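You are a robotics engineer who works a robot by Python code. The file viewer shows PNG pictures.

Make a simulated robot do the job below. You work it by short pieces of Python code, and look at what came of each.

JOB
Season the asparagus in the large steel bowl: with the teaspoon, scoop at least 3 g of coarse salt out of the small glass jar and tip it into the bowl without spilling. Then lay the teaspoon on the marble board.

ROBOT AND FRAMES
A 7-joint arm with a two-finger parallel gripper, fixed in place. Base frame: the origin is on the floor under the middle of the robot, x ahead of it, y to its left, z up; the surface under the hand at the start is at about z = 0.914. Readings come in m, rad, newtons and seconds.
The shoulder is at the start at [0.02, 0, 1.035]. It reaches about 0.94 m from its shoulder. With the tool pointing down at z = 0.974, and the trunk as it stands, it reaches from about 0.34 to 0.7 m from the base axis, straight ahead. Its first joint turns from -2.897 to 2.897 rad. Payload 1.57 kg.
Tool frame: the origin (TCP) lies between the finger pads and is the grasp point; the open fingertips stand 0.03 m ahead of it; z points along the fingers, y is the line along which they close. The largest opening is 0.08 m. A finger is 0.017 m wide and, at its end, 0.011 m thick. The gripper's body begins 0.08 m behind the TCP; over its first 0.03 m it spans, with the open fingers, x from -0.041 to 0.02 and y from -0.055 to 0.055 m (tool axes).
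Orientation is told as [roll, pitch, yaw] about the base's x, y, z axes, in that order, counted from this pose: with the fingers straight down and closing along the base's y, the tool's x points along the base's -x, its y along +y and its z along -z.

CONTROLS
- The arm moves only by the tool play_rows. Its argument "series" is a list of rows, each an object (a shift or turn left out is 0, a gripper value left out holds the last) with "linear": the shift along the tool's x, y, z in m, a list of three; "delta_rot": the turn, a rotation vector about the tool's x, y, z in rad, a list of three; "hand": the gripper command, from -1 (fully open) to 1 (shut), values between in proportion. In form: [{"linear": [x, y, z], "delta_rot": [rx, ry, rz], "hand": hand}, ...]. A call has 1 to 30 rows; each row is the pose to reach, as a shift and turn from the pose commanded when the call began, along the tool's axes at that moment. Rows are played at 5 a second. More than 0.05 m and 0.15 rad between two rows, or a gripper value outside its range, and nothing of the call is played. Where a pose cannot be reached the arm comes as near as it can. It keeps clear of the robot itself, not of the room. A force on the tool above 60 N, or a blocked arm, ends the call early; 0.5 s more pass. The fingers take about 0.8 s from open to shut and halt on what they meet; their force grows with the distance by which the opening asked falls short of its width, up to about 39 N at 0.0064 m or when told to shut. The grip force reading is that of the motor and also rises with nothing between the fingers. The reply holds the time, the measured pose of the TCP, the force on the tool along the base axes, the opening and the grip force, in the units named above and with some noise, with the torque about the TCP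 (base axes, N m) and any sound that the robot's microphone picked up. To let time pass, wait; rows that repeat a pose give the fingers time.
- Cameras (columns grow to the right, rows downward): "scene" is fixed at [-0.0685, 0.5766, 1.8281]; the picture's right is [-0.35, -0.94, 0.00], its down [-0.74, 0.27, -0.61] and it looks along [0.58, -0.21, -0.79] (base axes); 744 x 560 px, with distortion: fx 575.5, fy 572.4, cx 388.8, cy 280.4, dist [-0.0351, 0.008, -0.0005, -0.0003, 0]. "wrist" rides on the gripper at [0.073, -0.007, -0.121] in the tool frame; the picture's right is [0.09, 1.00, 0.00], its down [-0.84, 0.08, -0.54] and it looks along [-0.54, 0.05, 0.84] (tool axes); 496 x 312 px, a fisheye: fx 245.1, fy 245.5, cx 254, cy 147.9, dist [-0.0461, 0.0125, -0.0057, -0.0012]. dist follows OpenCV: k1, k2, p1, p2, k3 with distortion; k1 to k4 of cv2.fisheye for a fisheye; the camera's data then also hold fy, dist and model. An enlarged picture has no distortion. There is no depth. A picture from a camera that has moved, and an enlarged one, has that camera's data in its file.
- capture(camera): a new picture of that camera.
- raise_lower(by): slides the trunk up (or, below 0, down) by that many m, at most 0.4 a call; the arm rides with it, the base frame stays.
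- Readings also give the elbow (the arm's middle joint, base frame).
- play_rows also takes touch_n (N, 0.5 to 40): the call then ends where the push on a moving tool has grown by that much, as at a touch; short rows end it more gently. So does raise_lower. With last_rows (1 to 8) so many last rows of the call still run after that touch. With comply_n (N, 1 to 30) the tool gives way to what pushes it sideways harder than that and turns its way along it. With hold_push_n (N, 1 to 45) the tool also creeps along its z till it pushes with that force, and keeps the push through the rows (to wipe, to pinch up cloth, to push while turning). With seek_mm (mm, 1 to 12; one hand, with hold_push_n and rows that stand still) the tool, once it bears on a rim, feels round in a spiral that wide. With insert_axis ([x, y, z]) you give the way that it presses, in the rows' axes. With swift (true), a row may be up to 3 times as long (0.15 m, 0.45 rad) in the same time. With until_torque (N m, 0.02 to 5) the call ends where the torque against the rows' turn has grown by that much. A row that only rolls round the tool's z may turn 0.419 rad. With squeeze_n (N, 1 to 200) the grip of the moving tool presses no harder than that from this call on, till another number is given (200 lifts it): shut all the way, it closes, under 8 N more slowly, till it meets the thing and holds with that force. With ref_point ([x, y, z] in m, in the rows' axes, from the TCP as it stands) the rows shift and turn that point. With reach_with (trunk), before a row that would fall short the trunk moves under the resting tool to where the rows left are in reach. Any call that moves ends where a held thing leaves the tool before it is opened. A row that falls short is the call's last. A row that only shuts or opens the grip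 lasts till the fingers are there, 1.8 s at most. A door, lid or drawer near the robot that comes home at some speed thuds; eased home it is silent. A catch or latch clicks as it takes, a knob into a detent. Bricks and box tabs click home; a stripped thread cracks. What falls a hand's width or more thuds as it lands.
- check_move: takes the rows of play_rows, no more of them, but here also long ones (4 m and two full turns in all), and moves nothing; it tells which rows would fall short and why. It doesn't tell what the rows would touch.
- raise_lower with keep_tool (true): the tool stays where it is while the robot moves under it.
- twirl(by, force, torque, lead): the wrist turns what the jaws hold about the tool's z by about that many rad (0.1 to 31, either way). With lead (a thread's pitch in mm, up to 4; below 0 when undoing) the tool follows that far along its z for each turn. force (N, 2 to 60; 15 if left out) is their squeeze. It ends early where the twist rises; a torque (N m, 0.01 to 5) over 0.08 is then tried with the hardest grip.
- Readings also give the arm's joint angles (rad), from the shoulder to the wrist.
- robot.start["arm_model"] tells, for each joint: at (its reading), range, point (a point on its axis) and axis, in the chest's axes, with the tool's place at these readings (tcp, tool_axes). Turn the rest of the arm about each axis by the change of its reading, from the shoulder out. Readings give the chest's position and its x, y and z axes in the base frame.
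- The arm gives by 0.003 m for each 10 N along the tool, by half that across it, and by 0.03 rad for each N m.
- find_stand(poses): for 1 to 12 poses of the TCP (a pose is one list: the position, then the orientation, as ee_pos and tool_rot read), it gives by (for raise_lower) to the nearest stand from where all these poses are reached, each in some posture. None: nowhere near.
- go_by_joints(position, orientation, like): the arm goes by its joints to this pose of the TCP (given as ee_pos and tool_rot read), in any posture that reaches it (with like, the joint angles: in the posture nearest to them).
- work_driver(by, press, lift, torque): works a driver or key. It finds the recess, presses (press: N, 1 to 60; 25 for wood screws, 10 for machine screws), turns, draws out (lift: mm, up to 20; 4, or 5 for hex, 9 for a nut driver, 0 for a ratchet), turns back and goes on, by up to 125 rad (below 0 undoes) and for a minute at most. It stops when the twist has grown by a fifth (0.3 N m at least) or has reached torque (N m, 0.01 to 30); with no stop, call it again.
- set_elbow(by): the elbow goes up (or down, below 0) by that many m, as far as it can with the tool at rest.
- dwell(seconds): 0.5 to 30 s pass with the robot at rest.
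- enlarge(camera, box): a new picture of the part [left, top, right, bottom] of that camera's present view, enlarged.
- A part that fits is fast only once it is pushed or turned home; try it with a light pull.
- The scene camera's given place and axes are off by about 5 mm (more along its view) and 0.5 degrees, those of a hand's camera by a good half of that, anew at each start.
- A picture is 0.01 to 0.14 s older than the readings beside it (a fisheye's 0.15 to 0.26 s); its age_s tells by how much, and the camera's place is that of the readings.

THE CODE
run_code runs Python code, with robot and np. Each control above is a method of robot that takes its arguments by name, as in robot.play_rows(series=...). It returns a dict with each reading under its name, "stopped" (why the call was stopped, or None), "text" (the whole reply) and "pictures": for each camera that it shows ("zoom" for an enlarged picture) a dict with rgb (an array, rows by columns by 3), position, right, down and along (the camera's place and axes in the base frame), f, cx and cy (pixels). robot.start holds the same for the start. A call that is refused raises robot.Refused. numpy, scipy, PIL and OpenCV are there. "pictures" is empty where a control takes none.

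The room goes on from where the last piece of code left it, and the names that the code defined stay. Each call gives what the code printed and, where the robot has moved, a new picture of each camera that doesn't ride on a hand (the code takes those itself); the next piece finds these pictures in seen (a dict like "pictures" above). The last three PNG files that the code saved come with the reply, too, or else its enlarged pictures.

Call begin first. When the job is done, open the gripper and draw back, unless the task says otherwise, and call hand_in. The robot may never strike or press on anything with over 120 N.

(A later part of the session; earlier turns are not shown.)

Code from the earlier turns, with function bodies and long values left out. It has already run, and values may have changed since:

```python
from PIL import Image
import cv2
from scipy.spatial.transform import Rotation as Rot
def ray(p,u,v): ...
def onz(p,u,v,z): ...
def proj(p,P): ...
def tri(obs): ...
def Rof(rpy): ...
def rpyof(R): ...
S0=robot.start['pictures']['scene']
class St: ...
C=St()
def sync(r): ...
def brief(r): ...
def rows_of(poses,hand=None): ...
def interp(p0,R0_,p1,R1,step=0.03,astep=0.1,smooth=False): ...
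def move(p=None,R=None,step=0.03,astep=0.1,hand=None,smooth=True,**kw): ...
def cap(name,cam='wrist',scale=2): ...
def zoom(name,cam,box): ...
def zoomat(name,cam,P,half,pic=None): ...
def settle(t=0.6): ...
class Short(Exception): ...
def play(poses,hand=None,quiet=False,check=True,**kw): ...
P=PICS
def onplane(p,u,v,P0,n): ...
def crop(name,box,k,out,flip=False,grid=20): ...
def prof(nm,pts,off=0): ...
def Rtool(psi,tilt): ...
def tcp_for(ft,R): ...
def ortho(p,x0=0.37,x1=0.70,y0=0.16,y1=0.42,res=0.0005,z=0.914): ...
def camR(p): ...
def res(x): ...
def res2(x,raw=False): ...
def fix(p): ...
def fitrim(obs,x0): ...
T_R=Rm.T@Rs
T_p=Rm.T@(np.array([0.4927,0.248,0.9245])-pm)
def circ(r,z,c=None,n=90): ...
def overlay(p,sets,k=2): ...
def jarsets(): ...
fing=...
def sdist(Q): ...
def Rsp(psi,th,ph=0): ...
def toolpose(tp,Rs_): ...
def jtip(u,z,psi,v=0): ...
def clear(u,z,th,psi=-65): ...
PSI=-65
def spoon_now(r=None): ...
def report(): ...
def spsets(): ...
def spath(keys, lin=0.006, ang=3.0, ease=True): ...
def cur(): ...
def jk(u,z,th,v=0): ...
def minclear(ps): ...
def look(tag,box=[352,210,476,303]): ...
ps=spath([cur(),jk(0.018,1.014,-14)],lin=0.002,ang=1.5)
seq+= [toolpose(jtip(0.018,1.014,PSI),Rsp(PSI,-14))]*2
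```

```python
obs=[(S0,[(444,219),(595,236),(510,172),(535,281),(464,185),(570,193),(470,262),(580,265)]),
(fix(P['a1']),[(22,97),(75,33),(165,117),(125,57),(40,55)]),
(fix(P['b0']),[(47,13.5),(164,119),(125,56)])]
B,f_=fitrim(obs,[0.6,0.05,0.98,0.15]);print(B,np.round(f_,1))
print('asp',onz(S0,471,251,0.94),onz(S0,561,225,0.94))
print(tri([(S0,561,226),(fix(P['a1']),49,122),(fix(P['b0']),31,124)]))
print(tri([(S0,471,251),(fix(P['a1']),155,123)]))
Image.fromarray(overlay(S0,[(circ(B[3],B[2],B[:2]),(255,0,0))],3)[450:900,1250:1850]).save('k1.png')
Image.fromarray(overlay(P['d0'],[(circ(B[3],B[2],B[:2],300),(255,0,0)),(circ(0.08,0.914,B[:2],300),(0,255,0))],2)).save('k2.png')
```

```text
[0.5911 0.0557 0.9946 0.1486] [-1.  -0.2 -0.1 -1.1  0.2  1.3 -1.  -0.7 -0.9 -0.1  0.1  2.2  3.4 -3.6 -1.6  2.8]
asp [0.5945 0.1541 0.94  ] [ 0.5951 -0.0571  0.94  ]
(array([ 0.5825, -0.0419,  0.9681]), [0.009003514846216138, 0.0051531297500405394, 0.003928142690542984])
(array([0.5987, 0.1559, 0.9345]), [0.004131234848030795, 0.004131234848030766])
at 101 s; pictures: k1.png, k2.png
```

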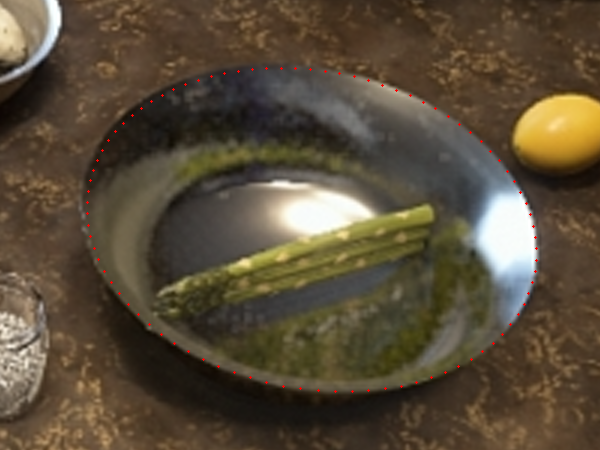

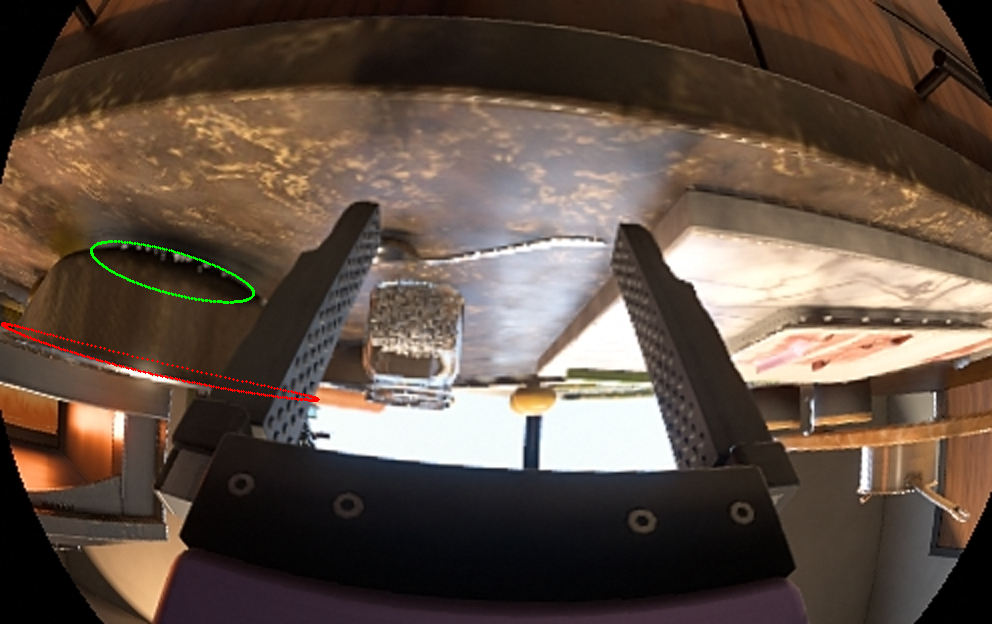

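```python
BC=np.array([0.594,0.055])
def bk(dx,dy,z,th,psi=-85,ph=0): return (np.array([BC[0]+dx,BC[1]+dy,z]),psi,th,ph)
full=[toolpose(k[0],Rsp(*k[1:])) for k in [jk(0.018,1.05,-8),bk(0,0,1.05,-8),bk(0,0,1.0,10),bk(0,0,0.975,25),bk(0,0,0.975,50),bk(0,0,0.975,78),bk(0,0,1.03,60),bk(0,0,1.05,0)]]
print(robot.check_move(series=rows_of(full))['text'])
ps=spath([cur(),jk(0.018,1.05,-8)],lin=0.005,ang=1.5);print(len(ps),minclear(ps));play(ps,quiet=True)
ps=spath([cur(),bk(0,0,1.05,-8)],lin=0.0102,ang=1.5);print(len(ps),minclear(ps));play(ps)
r=settle(0.5);report()
zoom('qw','wrist',[180,0,340,20]);cap('q0');zoom('qs','scene',[390,160,610,325]);
```

```text
every row is in reach
11 0.0073792086441108965
29 0.024464909789771228
t 109.5 pos [0.5841, 0.1624, 1.0541] rot [-0.004, 0.286, 1.662] F [-0.9, 0.6, 0.2] M [0.03, -0.03, -0.03] w 0.0069 gf 29.5 stop None
  err [-0.0005  0.0008 -0.0013] [-0.0005  0.0012  0.0053]
t 110.0 pos [0.5841, 0.1628, 1.0541] rot [-0.004, 0.288, 1.662] F [0.4, -0.3, 0.0] M [0.04, -0.03, 0.02] w 0.0069 gf 29.2 stop None
tip [0.5941 0.0563 1.049 ] u 0.2039 v -0.0898 ypr [-84.7  -8.1  -0.1] clear 0.0614 meanF [0.46, -0.03, -0.42]
at 110 s; pictures: scene, qw.png, q0.png, qs.png
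```

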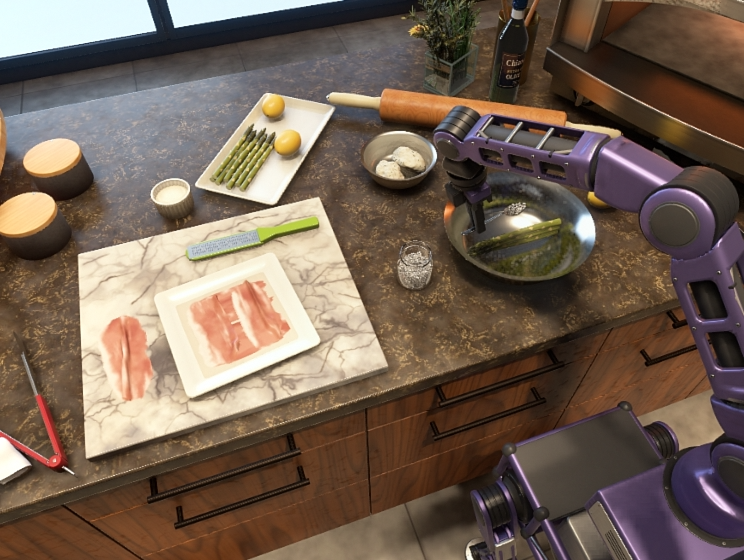

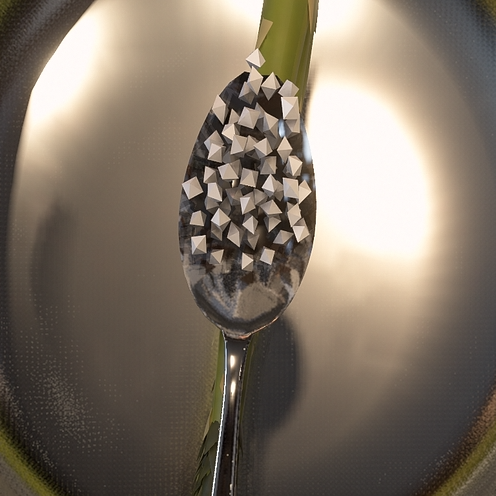

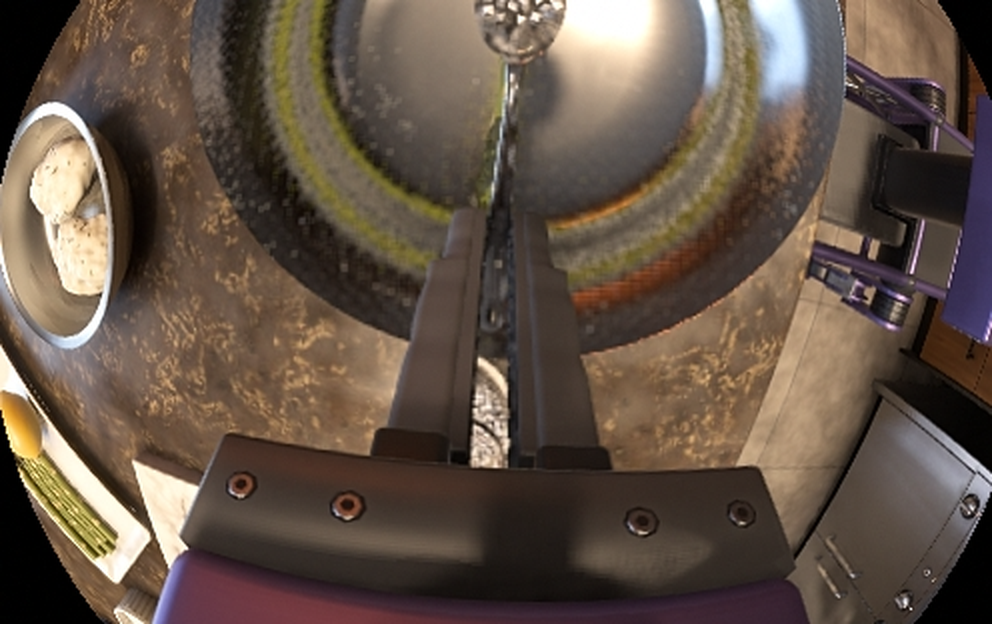

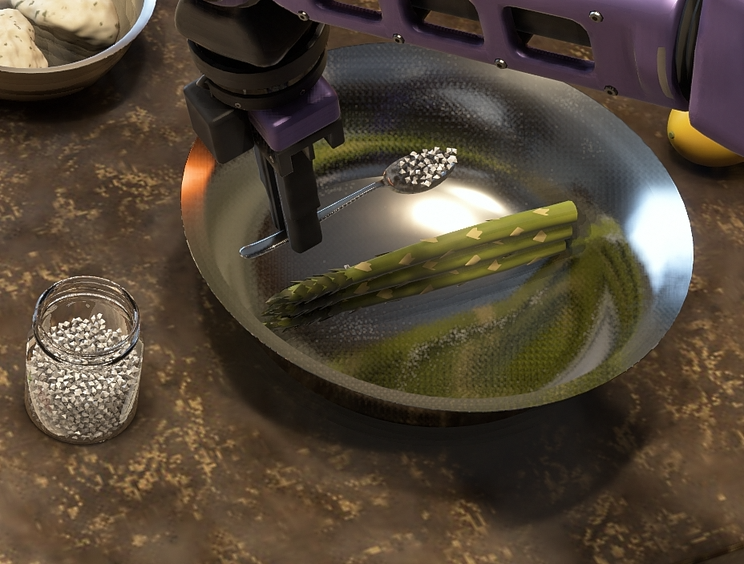

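```python
for zz in(0.95,0.97): print(onz(fix(P['qw']),287,30,zz),onz(fix(P['qw']),225,470,zz))
for u,v in[(573,203),(500,221),(430,240),(360,263),(280,295),(430,290)]:
    print(u,v,onplane(P['qs'],u,v,np.array([0.596,0,0]),np.array([1.,0,0])))
zoom('q1','scene',[380,215,504,308]);zoom('q2','scene',[440,190,564,283]);
```

```text
[ 0.5896 -0.0077  0.95  ] [0.5853 0.1246 0.95  ]
[0.5898 0.0036 0.97  ] [0.5858 0.1248 0.97  ]
573 203 [ 0.596  -0.0498  0.96  ]
500 221 [0.596  0.0022 0.9627]
430 240 [0.596  0.0506 0.9636]
360 263 [0.596  0.0976 0.9607]
280 295 [0.596  0.1498 0.9519]
430 290 [0.596  0.0407 0.9139]
at 110 s; pictures: q1.png, q2.png
```

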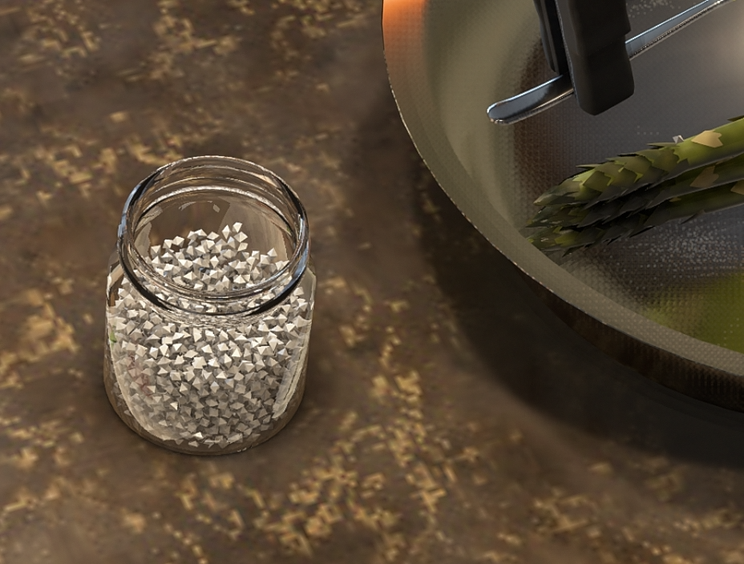

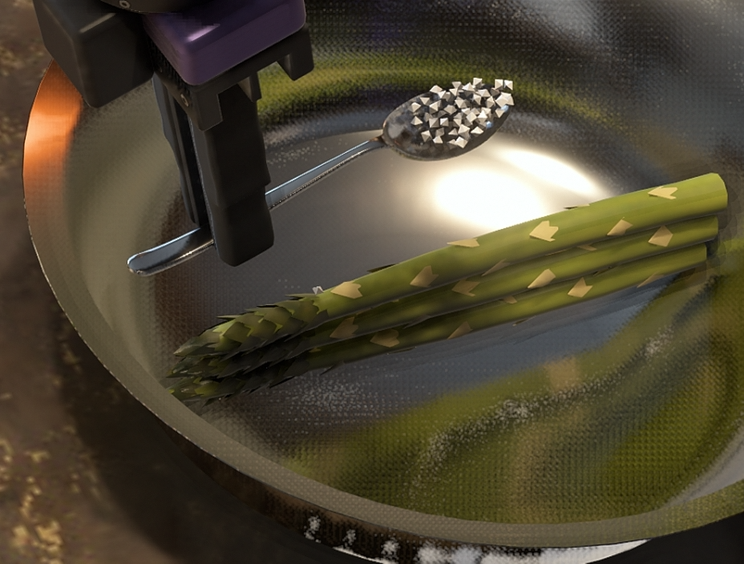

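```python
BC=np.array([0.591,0.055])
ps=spath([cur(),bk(0,0,1.015,3),bk(0,0,0.988,18)],lin=0.006,ang=2.5);print(len(ps));play(ps,quiet=True,touch_n=3)
ps=spath([cur(),bk(0,0,0.985,30),bk(0,0,0.985,55)],lin=0.006,ang=2.5);print(len(ps));play(ps,quiet=True,touch_n=3)
r=settle(0.8);report()
zoom('r1','wrist',[180,0,340,20]);zoom('r2','scene',[430,160,610,295]);
```

```text
17
21
t 119.1 pos [0.5871, 0.1001, 1.0795] rot [0.0, -0.81, 1.653] F [0.2, 0.6, 0.0] M [-0.04, 0.03, 0.01] w 0.0069 gf 28.4 stop None
tip [0.5908 0.0561 0.9819] u 0.2027 v -0.0928 ypr [-85.2  54.8  -0.2] clear 0.1387 meanF [0.16, -0.4, -0.66]
at 119 s; pictures: scene, r1.png, r2.png
```

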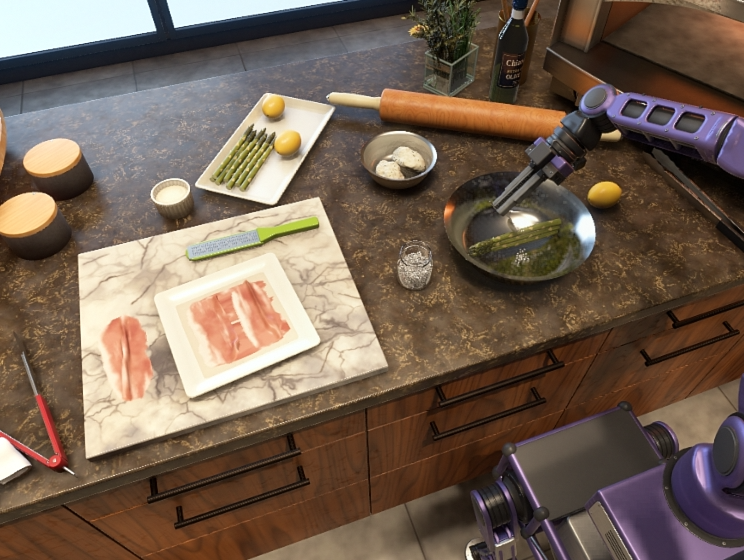

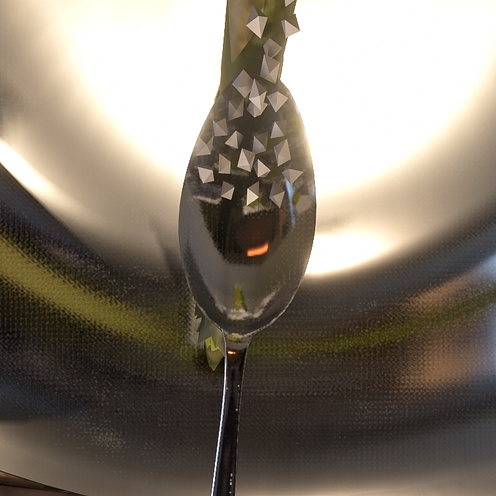

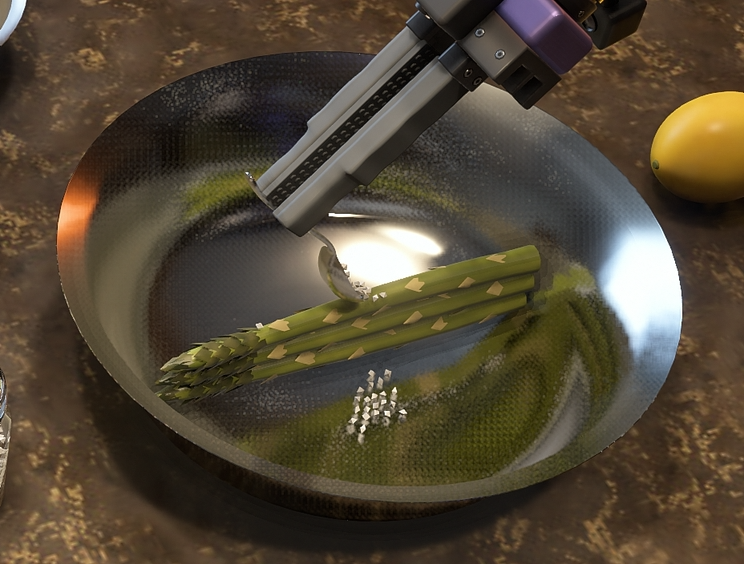

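```python
ps=spath([cur(),bk(0.002,0.004,0.989,66),bk(0.002,0.008,0.990,82)],lin=0.006,ang=2.5);print(len(ps));play(ps,quiet=True,touch_n=3)
r=settle(1.0);report();print(r['joint angles'],r['elbow'])
zoom('r1','wrist',[180,0,340,20]);zoom('r2','scene',[430,160,610,295]);
```

```text
16
t 123.7 pos [0.5936, 0.0585, 1.0944] rot [0.02, -1.285, 1.632] F [-0.5, -0.1, -0.8] M [0.02, 0.01, 0.02] w 0.0069 gf 29.3 stop None
tip [0.5927 0.0638 0.9874] u 0.1965 v -0.0879 ypr [-87.3  82.   -2.2] clear 0.1725 meanF [-0.16, -0.03, -0.4]
[0.724, 1.009, 0.873, 1.26, 0.567, 1.389, -1.894] [0.2743, -0.1912, 1.2566]
at 124 s; pictures: scene, r1.png, r2.png
```

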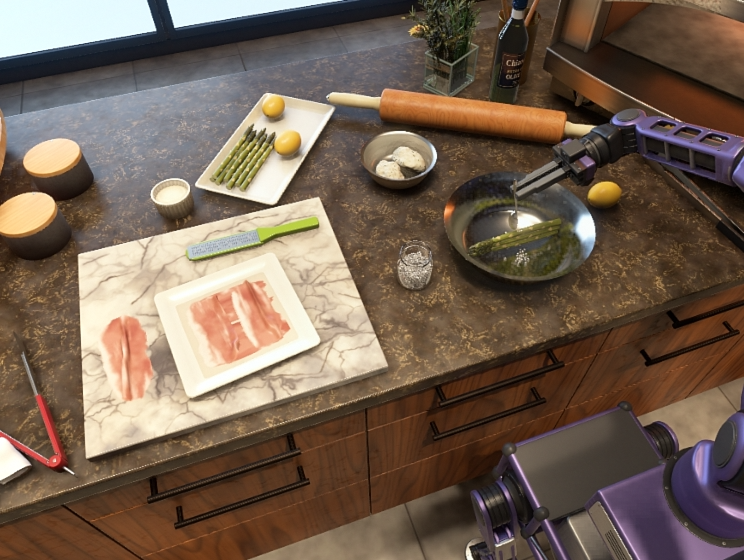

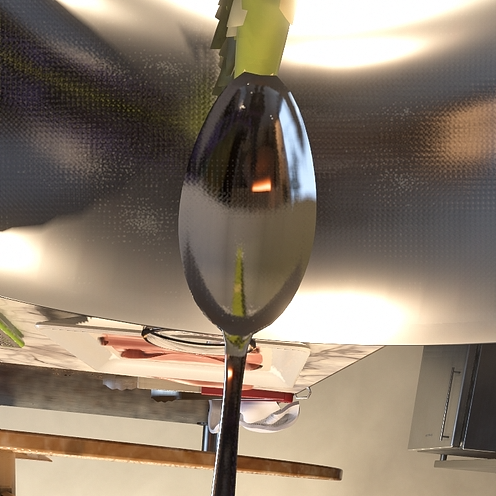

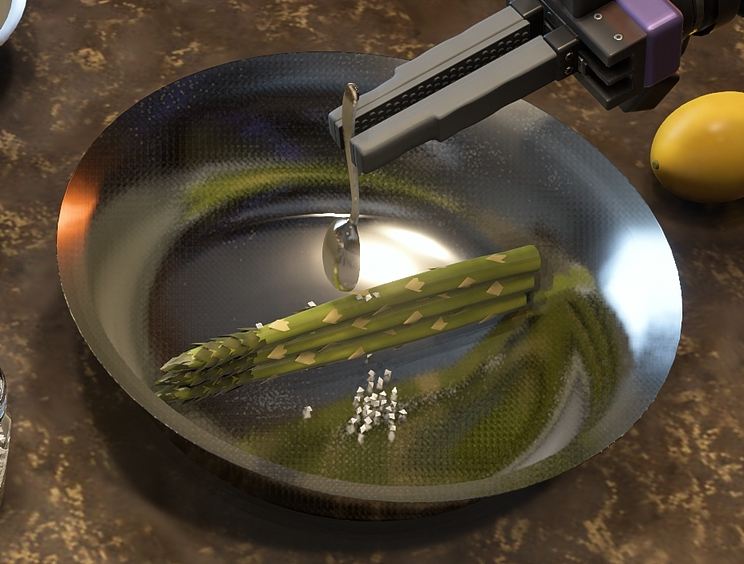

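```python
ps=spath([cur(),bk(0,0.01,1.035,66)],lin=0.012,ang=4);play(ps,quiet=True)
ps=spath([cur(),jk(0.003,1.035,66)],lin=0.02,ang=4);print(len(ps),minclear(ps));play(ps,quiet=True)
ps=spath([cur(),jk(0.002,0.975,66)],lin=0.008);print(len(ps),minclear(ps));play(ps,touch_n=3)
r=settle(0.5);report();print(r['joint angles'],r['elbow']);look('s')
```

```text
15 0.03863289635930589
11 0.007919681835411373
t 131.7 pos [0.5787, 0.2993, 1.0773] rot [0.0, -1.013, 1.995] F [0.0, 0.0, -0.2] M [-0.03, -0.04, -0.02] w 0.0069 gf 29.7 stop None
  err [-0.0011  0.0001 -0.002 ] [ 0.006   0.004  -0.0072]
t 132.2 pos [0.5787, 0.2993, 1.0776] rot [0.0, -1.013, 1.995] F [-1.1, 0.8, -0.4] M [0.05, 0.02, -0.02] w 0.0069 gf 29.4 stop None
tip [0.5885 0.2778 0.9731] u 0.0007 v -0.0012 ypr [-65.6  66.4  -0.2] clear 0.0061 meanF [0.21, 0.17, -0.74]
[0.162, 1.044, 0.826, 0.988, 0.326, 1.382, -1.705] [0.3418, -0.0278, 1.2476]
at 132 s; pictures: scene, sw.png, ss.png
```

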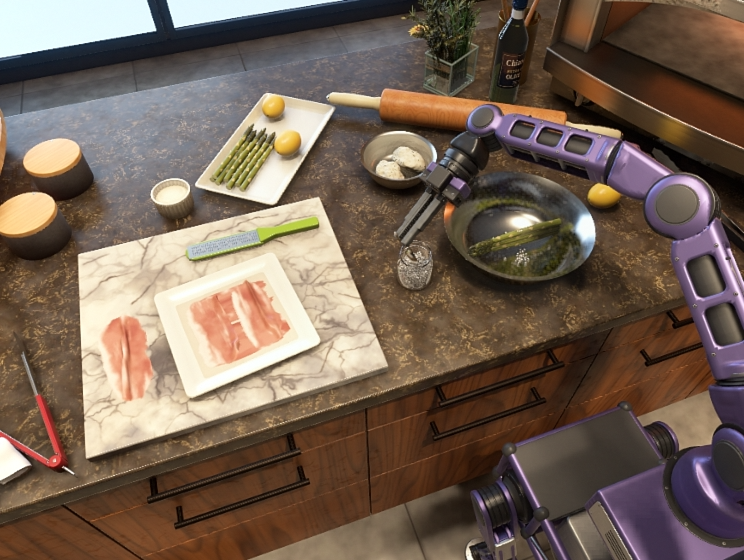

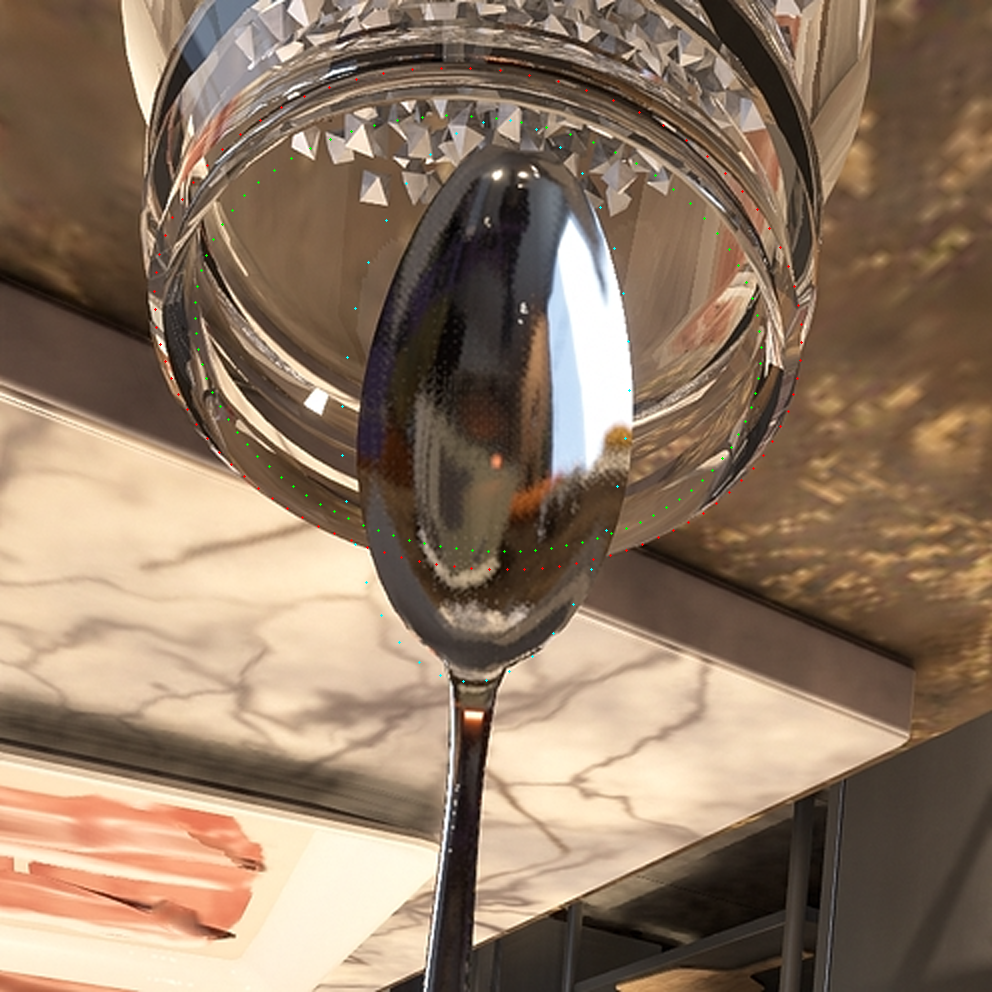

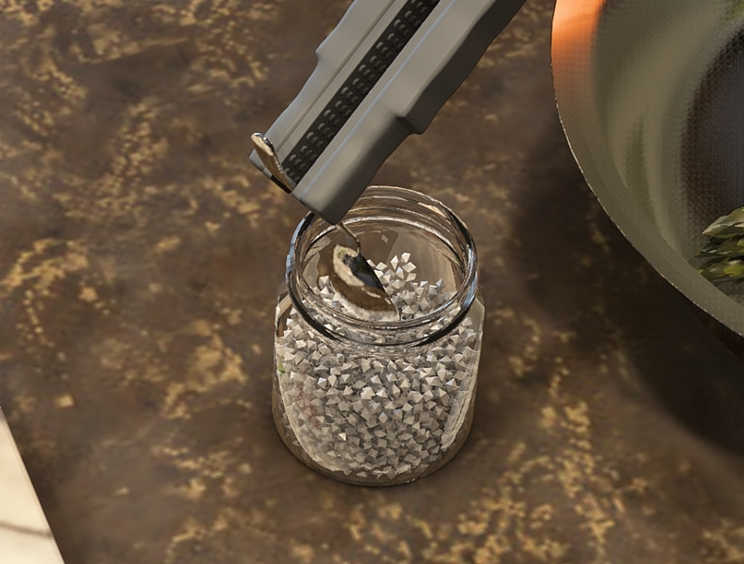

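```python
def totool(X,pos,rot): return Rof(rot).T@(X-np.array(pos))
print('T_p',T_p)
X,e=tri([(fix(P['i1']),262,64),(P['i2'],444,172)]);print('before',totool(X,[0.552,0.3557,1.0402],[-0.003,0.145,2.0]),e)
X,e=tri([(fix(P['r1']),258,74),(P['r2'],347,292)]);print('after',totool(X,[0.5936,0.0585,1.0944],[0.02,-1.285,1.632]),e)
X,e=tri([(fix(P['i1']),235,339),(P['i2'],336,243)]);print('neck before',totool(X,[0.552,0.3557,1.0402],[-0.003,0.145,2.0]),e)
X,e=tri([(fix(P['r1']),238,336),(P['r2'],354,220)]);print('neck after',totool(X,[0.5936,0.0585,1.0944],[0.02,-1.285,1.632]),e)
X,e=tri([(fix(P['qw']),238,337),(P['q2'],384,141)]);print('neck after(q)',totool(X,[0.5841,0.1628,1.0541],[-0.004,0.288,1.662]),e)
a=cv2.resize(P['i1']['rgb'][40:400,150:350],None,fx=2.5,fy=2.5);b=cv2.resize(P['sw']['rgb'][40:400,150:350],None,fx=2.5,fy=2.5)
Image.fromarray(np.hstack([a,b,(a//2+b//2)])).save('k1.png')
```

```text
T_p [ 0.1011 -0.0001  0.0353]
before [0.1045 0.0001 0.0409] [0.00012625419187076498, 0.00012625419187078346]
after [0.103  0.0035 0.0417] [0.004510635689207485, 0.004510635689207388]
neck before [ 0.0579 -0.001   0.0305] [0.0003911884783976377, 0.00039118847839768084]
neck after [0.0577 0.0019 0.0309] [0.002174704928917419, 0.0021747049289172686]
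neck after(q) [0.0578 0.0005 0.0369] [0.0003682857586598185, 0.0003682857586596431]
at 132 s; pictures: k1.png
```

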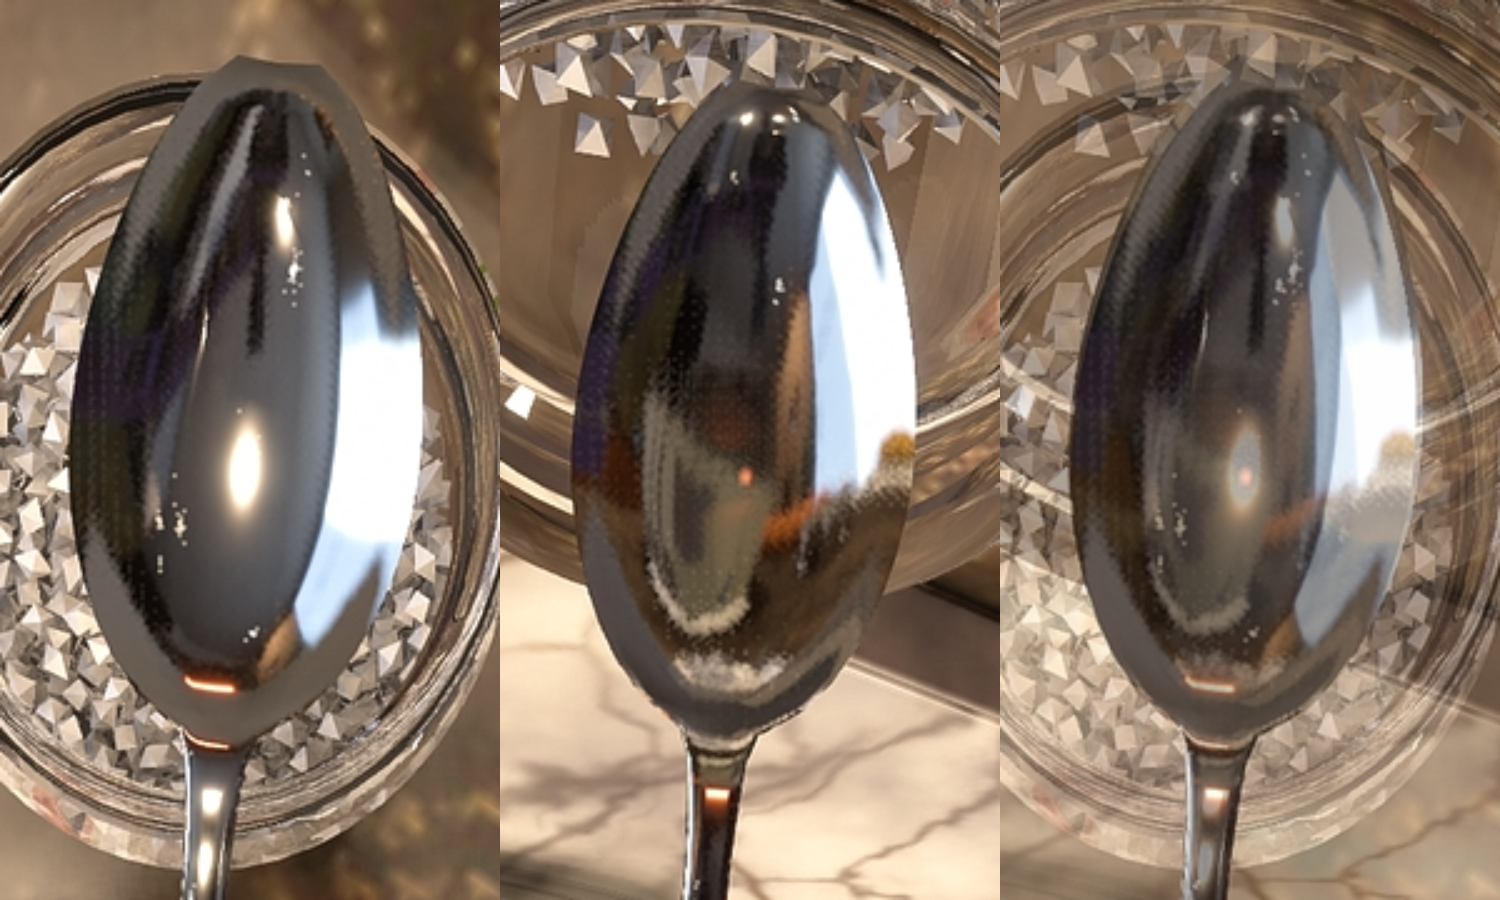

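```python
T_p0,T_R0=T_p.copy(),T_R.copy();PIV=np.array([0,0,0.0265])
def camtool():
    r=C.last;Rm=Rof(r['tool_rot']);q=dict(fix(robot.enlarge(camera='wrist',box=[180,0,340,20])['pictures']['zoom']))
    q['position']=Rm.T@(q['position']-np.array(r['ee_pos']))
    for k in('right','down','along'): q[k]=Rm.T@q[k]
    return q
CT=camtool()
def piv(d):
    D=Rot.from_rotvec([0,-np.radians(d),0]).as_matrix();return PIV+D@(T_p0-PIV),D@T_R0
for d in(0,1,2,3,4,5,6,8):
    tp,tr=piv(d);print(d,tp,proj(CT,[tp+tr@[0.0015,0,0],tp+tr@[-0.045,0,0.001],tp+tr@[-0.0225,0.0143,0],tp+tr@[-0.0225,-0.0143,0]]).round(1).ravel())
```

```text
0 [ 0.1011 -0.0001  0.0353] [254.3  59.7 231.1 339.9 170.4 207.1 311.6 223.2]
1 [ 0.101  -0.0001  0.0371] [253.8  63.5 231.  339.5 170.8 208.2 310.7 224.1]
2 [ 0.1008 -0.0001  0.0388] [253.3  67.5 230.9 339.3 171.3 209.5 309.8 225.2]
3 [ 0.1005 -0.0001  0.0406] [252.7  71.5 230.9 339.1 171.7 210.9 308.8 226.4]
4 [ 0.1003 -0.0001  0.0423] [252.2  75.7 230.8 339.1 172.1 212.4 307.9 227.8]
5 [ 0.1    -0.0001  0.0441] [251.7  79.9 230.7 339.1 172.5 214.  307.  229.2]
6 [ 0.0997 -0.0001  0.0458] [251.1  84.3 230.6 339.2 172.9 215.7 306.1 230.7]
8 [ 0.0989 -0.0001  0.0493] [250.   93.2 230.4 339.7 173.6 219.5 304.3 234.1]
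at 132 s; pictures: 194_zoom.png
```

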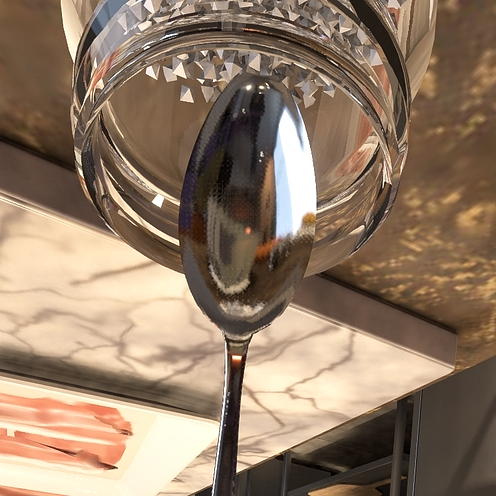

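```python
T_p,T_R=piv(2.7);T_p=T_p+[0,0.001,0]
print(cur())
for k in [(0.006,0.960,64),(0.013,0.946,62),(0.0195,0.939,58.5),(0.0245,0.939,54.5)]:
    ps=spath([cur(),jk(*k)],lin=0.002,ang=1.0);print(len(ps),minclear(ps))
    r=play(ps,touch_n=3.0,quiet=True)
    if r['stopped']: break
    r=settle(0.8);report()
look('t')
```

```text
(array([0.5874, 0.2807, 0.9729]), np.float64(-64.96307747731767), np.float64(68.69996145201074), np.float64(0.03666573182026795))
11 0.004468308413229394
t 135.7 pos [0.5796, 0.3003, 1.063] rot [0.004, -0.934, 1.996] F [-0.3, -0.7, 0.0] M [0.03, 0.01, 0.02] w 0.0069 gf 29.3 stop None
tip [0.59   0.2747 0.9583] u 0.0042 v -0.0012 ypr [-65.6  64.6  -0.5] clear 0.0076 meanF [-0.22, -0.02, -0.4]
11 0.009365112455535216
t 139.2 pos [0.5827, 0.2976, 1.048] rot [0.002, -0.897, 1.999] F [-0.3, -0.6, 0.0] M [-0.01, -0.05, -0.01] w 0.0069 gf 29.6 stop None
tip [0.5949 0.2685 0.9444] u 0.0118 v 0.0006 ypr [-65.4  62.5  -0.3] clear 0.0085 meanF [-0.28, -0.08, 0.2]
7 0.006207262699947926
t 141.9 pos [0.5831, 0.2969, 1.0386] rot [-0.005, -0.832, 2.006] F [-0.1, 0.7, 0.9] M [-0.02, 0.02, 0.02] w 0.0069 gf 28.9 stop None
tip [0.5985 0.262  0.9373] u 0.0193 v 0.0012 ypr [-64.9  58.7   0.2] clear 0.0050 meanF [-0.26, -0.11, 0.44]
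6 0.004551874050808135
t 144.3 pos [0.5809, 0.3002, 1.0369] rot [0.002, -0.764, 1.999] F [-0.4, -0.2, -0.2] M [0.04, 0.0, 0.01] w 0.0069 gf 28.6 stop None
tip [0.5987 0.2589 0.9384] u 0.0222 v -0.0000 ypr [-65.4  54.8  -0.3] clear 0.0030 meanF [-0.46, 0.39, 0.05]
at 145 s; pictures: scene, tw.png, ts.png
```

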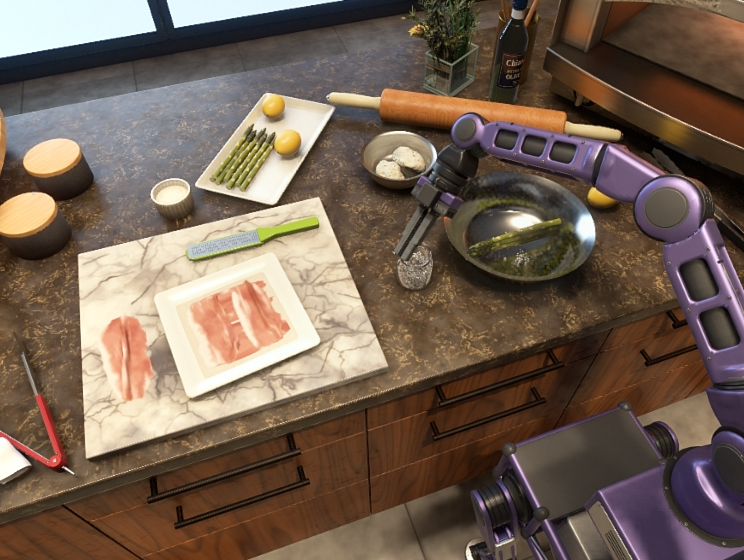

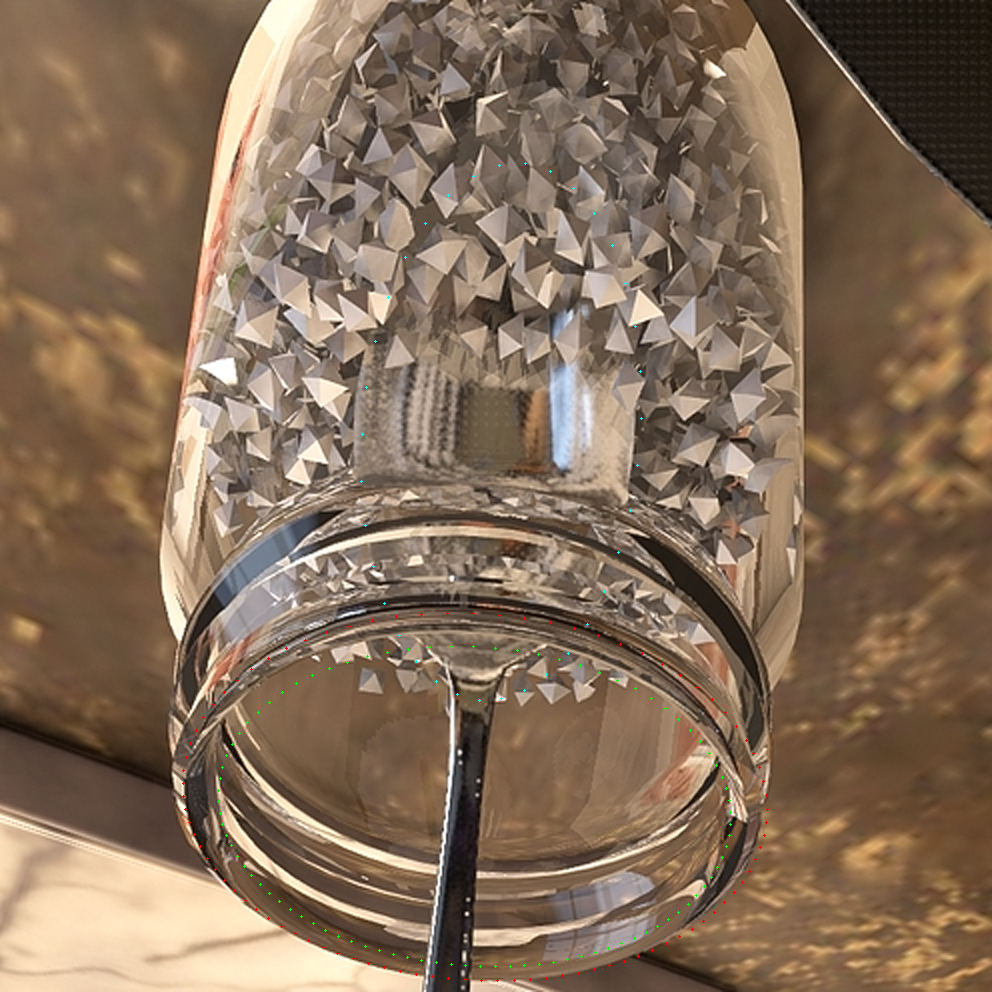

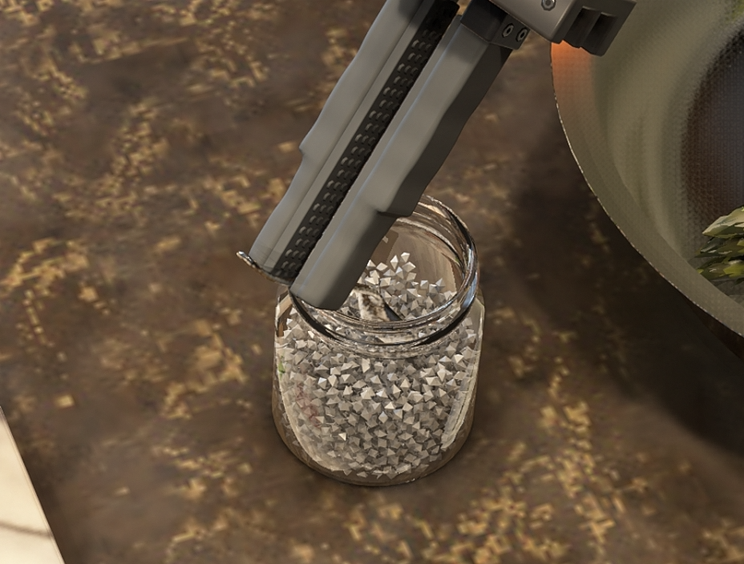

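```python
FS=(fing-T_p)@T_R
for k in [(0.0245,0.935,57),(0.026,0.931,57.5)]:
    ps=spath([cur(),jk(*k)],lin=0.001,ang=1.0);print(len(ps),minclear(ps))
    r=play(ps,touch_n=3.0,quiet=True)
    if r['stopped']: break
    r=settle(0.8);report()
look('t')
```

```text
6 0.004559545779691338
t 151.0 pos [0.5822, 0.2947, 1.034] rot [-0.001, -0.802, 2.003] F [0.4, 0.3, 1.8] M [0.0, 0.01, 0.01] w 0.0069 gf 28.8 stop None
tip [0.5986 0.257  0.9338] u 0.0239 v -0.0008 ypr [-65.1  57.   -0.1] clear 0.0036 meanF [0.16, 0.04, 0.56]
6 0.003194050587479763
t 153.5 pos [0.5847, 0.2938, 1.0311] rot [-0.001, -0.815, 2.0] F [-0.2, 0.8, 1.2] M [-0.01, -0.02, -0.01] w 0.0069 gf 29.0 stop None
tip [0.6005 0.2572 0.9304] u 0.0245 v 0.0009 ypr [-65.3  57.8  -0.1] clear 0.0026 meanF [-0.44, 0.13, 1.07]
at 155 s; pictures: scene, tw.png, ts.png
```

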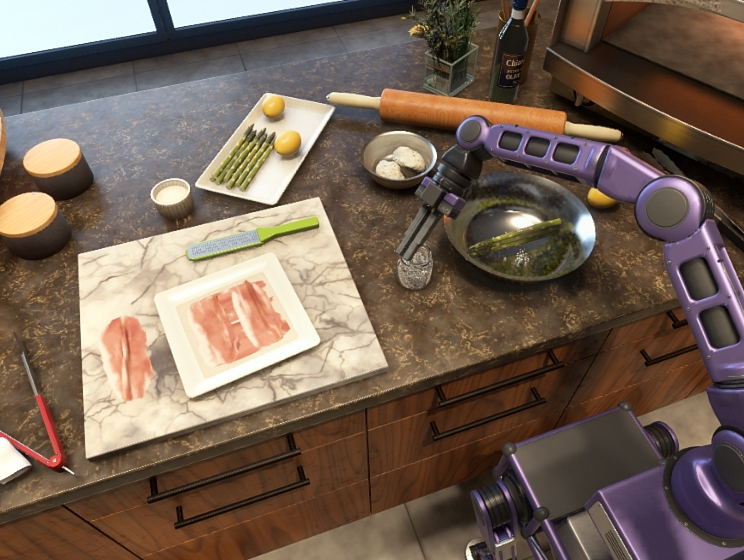

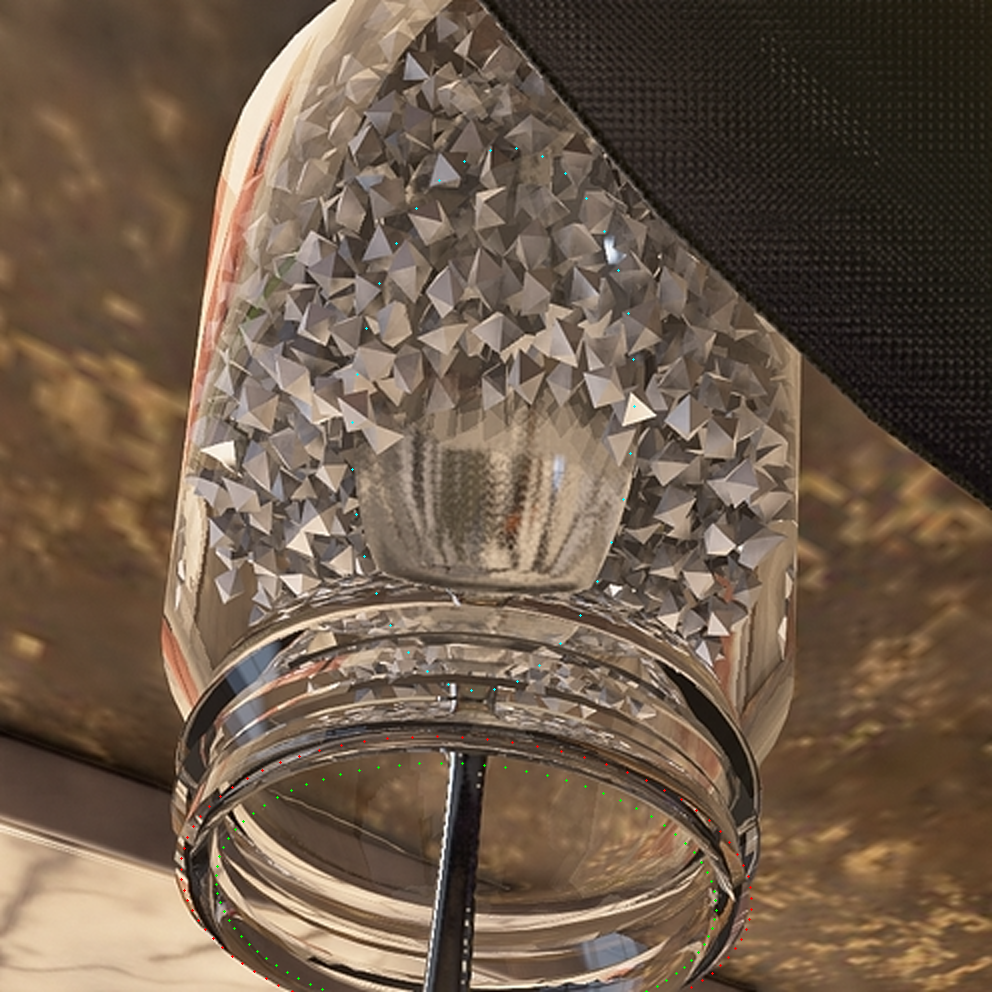

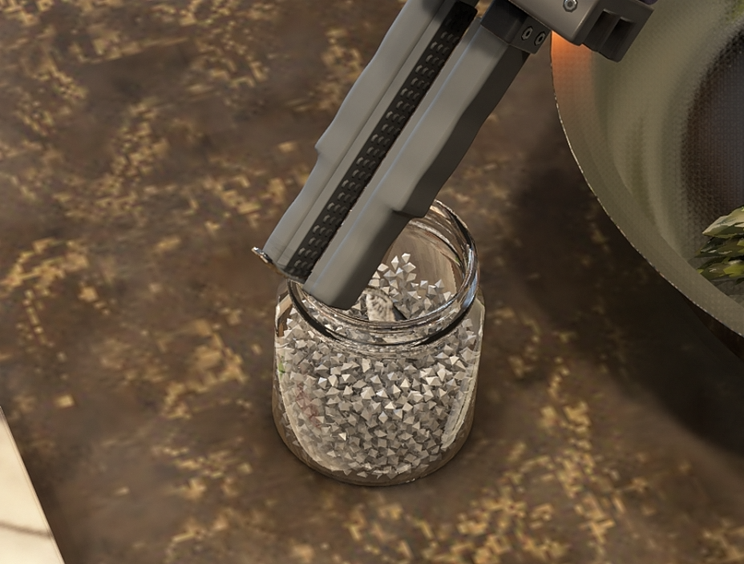

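```python
for k in [(0.0265,0.938,54),(0.0265,0.946,49.5),(0.0265,0.954,43.5),(0.0262,0.962,37.5),(0.0258,0.969,31.5),(0.0235,0.976,25.5)]:
    ps=spath([cur(),jk(*k)],lin=0.0018,ang=1.3);print(len(ps),minclear(ps))
    r=play(ps,touch_n=3.0,quiet=True)
    if r['stopped']: break
    r=settle(0.5);report()
look('u')
```

```text
6 0.0026183221215612847
t 160.1 pos [0.5826, 0.2965, 1.0343] rot [-0.004, -0.755, 2.004] F [-0.1, 0.6, 0.0] M [0.01, 0.02, 0.0] w 0.0069 gf 29.1 stop None
tip [0.6012 0.2546 0.9362] u 0.0271 v 0.0004 ypr [-65.   54.3   0.1] clear 0.0020 meanF [-0.54, -0.07, -0.64]
7 0.002525827927504741
t 162.7 pos [0.579, 0.3046, 1.0376] rot [-0.005, -0.679, 2.003] F [-0.3, -0.4, 0.9] M [0.01, 0.02, 0.01] w 0.0069 gf 29.2 stop None
tip [0.6006 0.256  0.9433] u 0.0256 v 0.0005 ypr [-65.1  50.    0.1] clear 0.0027 meanF [-0.18, -0.45, -0.16]
7 0.0024119384434815663
t 165.1 pos [0.5746, 0.3128, 1.0421] rot [-0.001, -0.575, 2.003] F [-0.4, 0.0, -0.4] M [0.01, -0.01, 0.0] w 0.0069 gf 29.5 stop None
tip [0.6    0.2555 0.9538] u 0.0258 v -0.0002 ypr [-65.1  44.   -0.2] clear 0.0031 meanF [-0.41, -0.27, -0.57]
7 0.0024225853453986
t 167.4 pos [0.5702, 0.3213, 1.0406] rot [-0.003, -0.469, 2.004] F [0.4, -0.3, 0.2] M [0.04, -0.03, -0.02] w 0.0069 gf 29.1 stop None
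tip [0.5996 0.2559 0.9594] u 0.0252 v -0.0005 ypr [-65.1  37.9  -0. ] clear 0.0022 meanF [-0.25, -0.37, -0.49]
7 0.002626850517993759
t 169.7 pos [0.5673, 0.33, 1.0403] rot [0.0, -0.36, 2.001] F [-0.1, -0.4, -0.3] M [0.0, 0.03, 0.01] w 0.0069 gf 28.7 stop None
tip [0.5999 0.2569 0.9674] u 0.0245 v 0.0002 ypr [-65.3  31.7  -0.2] clear 0.0025 meanF [-0.14, 0.3, -0.45]
7 0.002541036872519503
t 171.8 pos [0.5636, 0.3376, 1.0391] rot [-0.001, -0.262, 2.003] F [0.5, -0.1, 0.4] M [0.03, 0.03, -0.02] w 0.0069 gf 29.0 stop None
tip [0.5992 0.2584 0.9744] u 0.0228 v 0.0002 ypr [-65.2  26.1  -0.2] clear 0.0029 meanF [-0.05, 0.15, -0.48]
at 172 s; pictures: scene, uw.png, us.png
```

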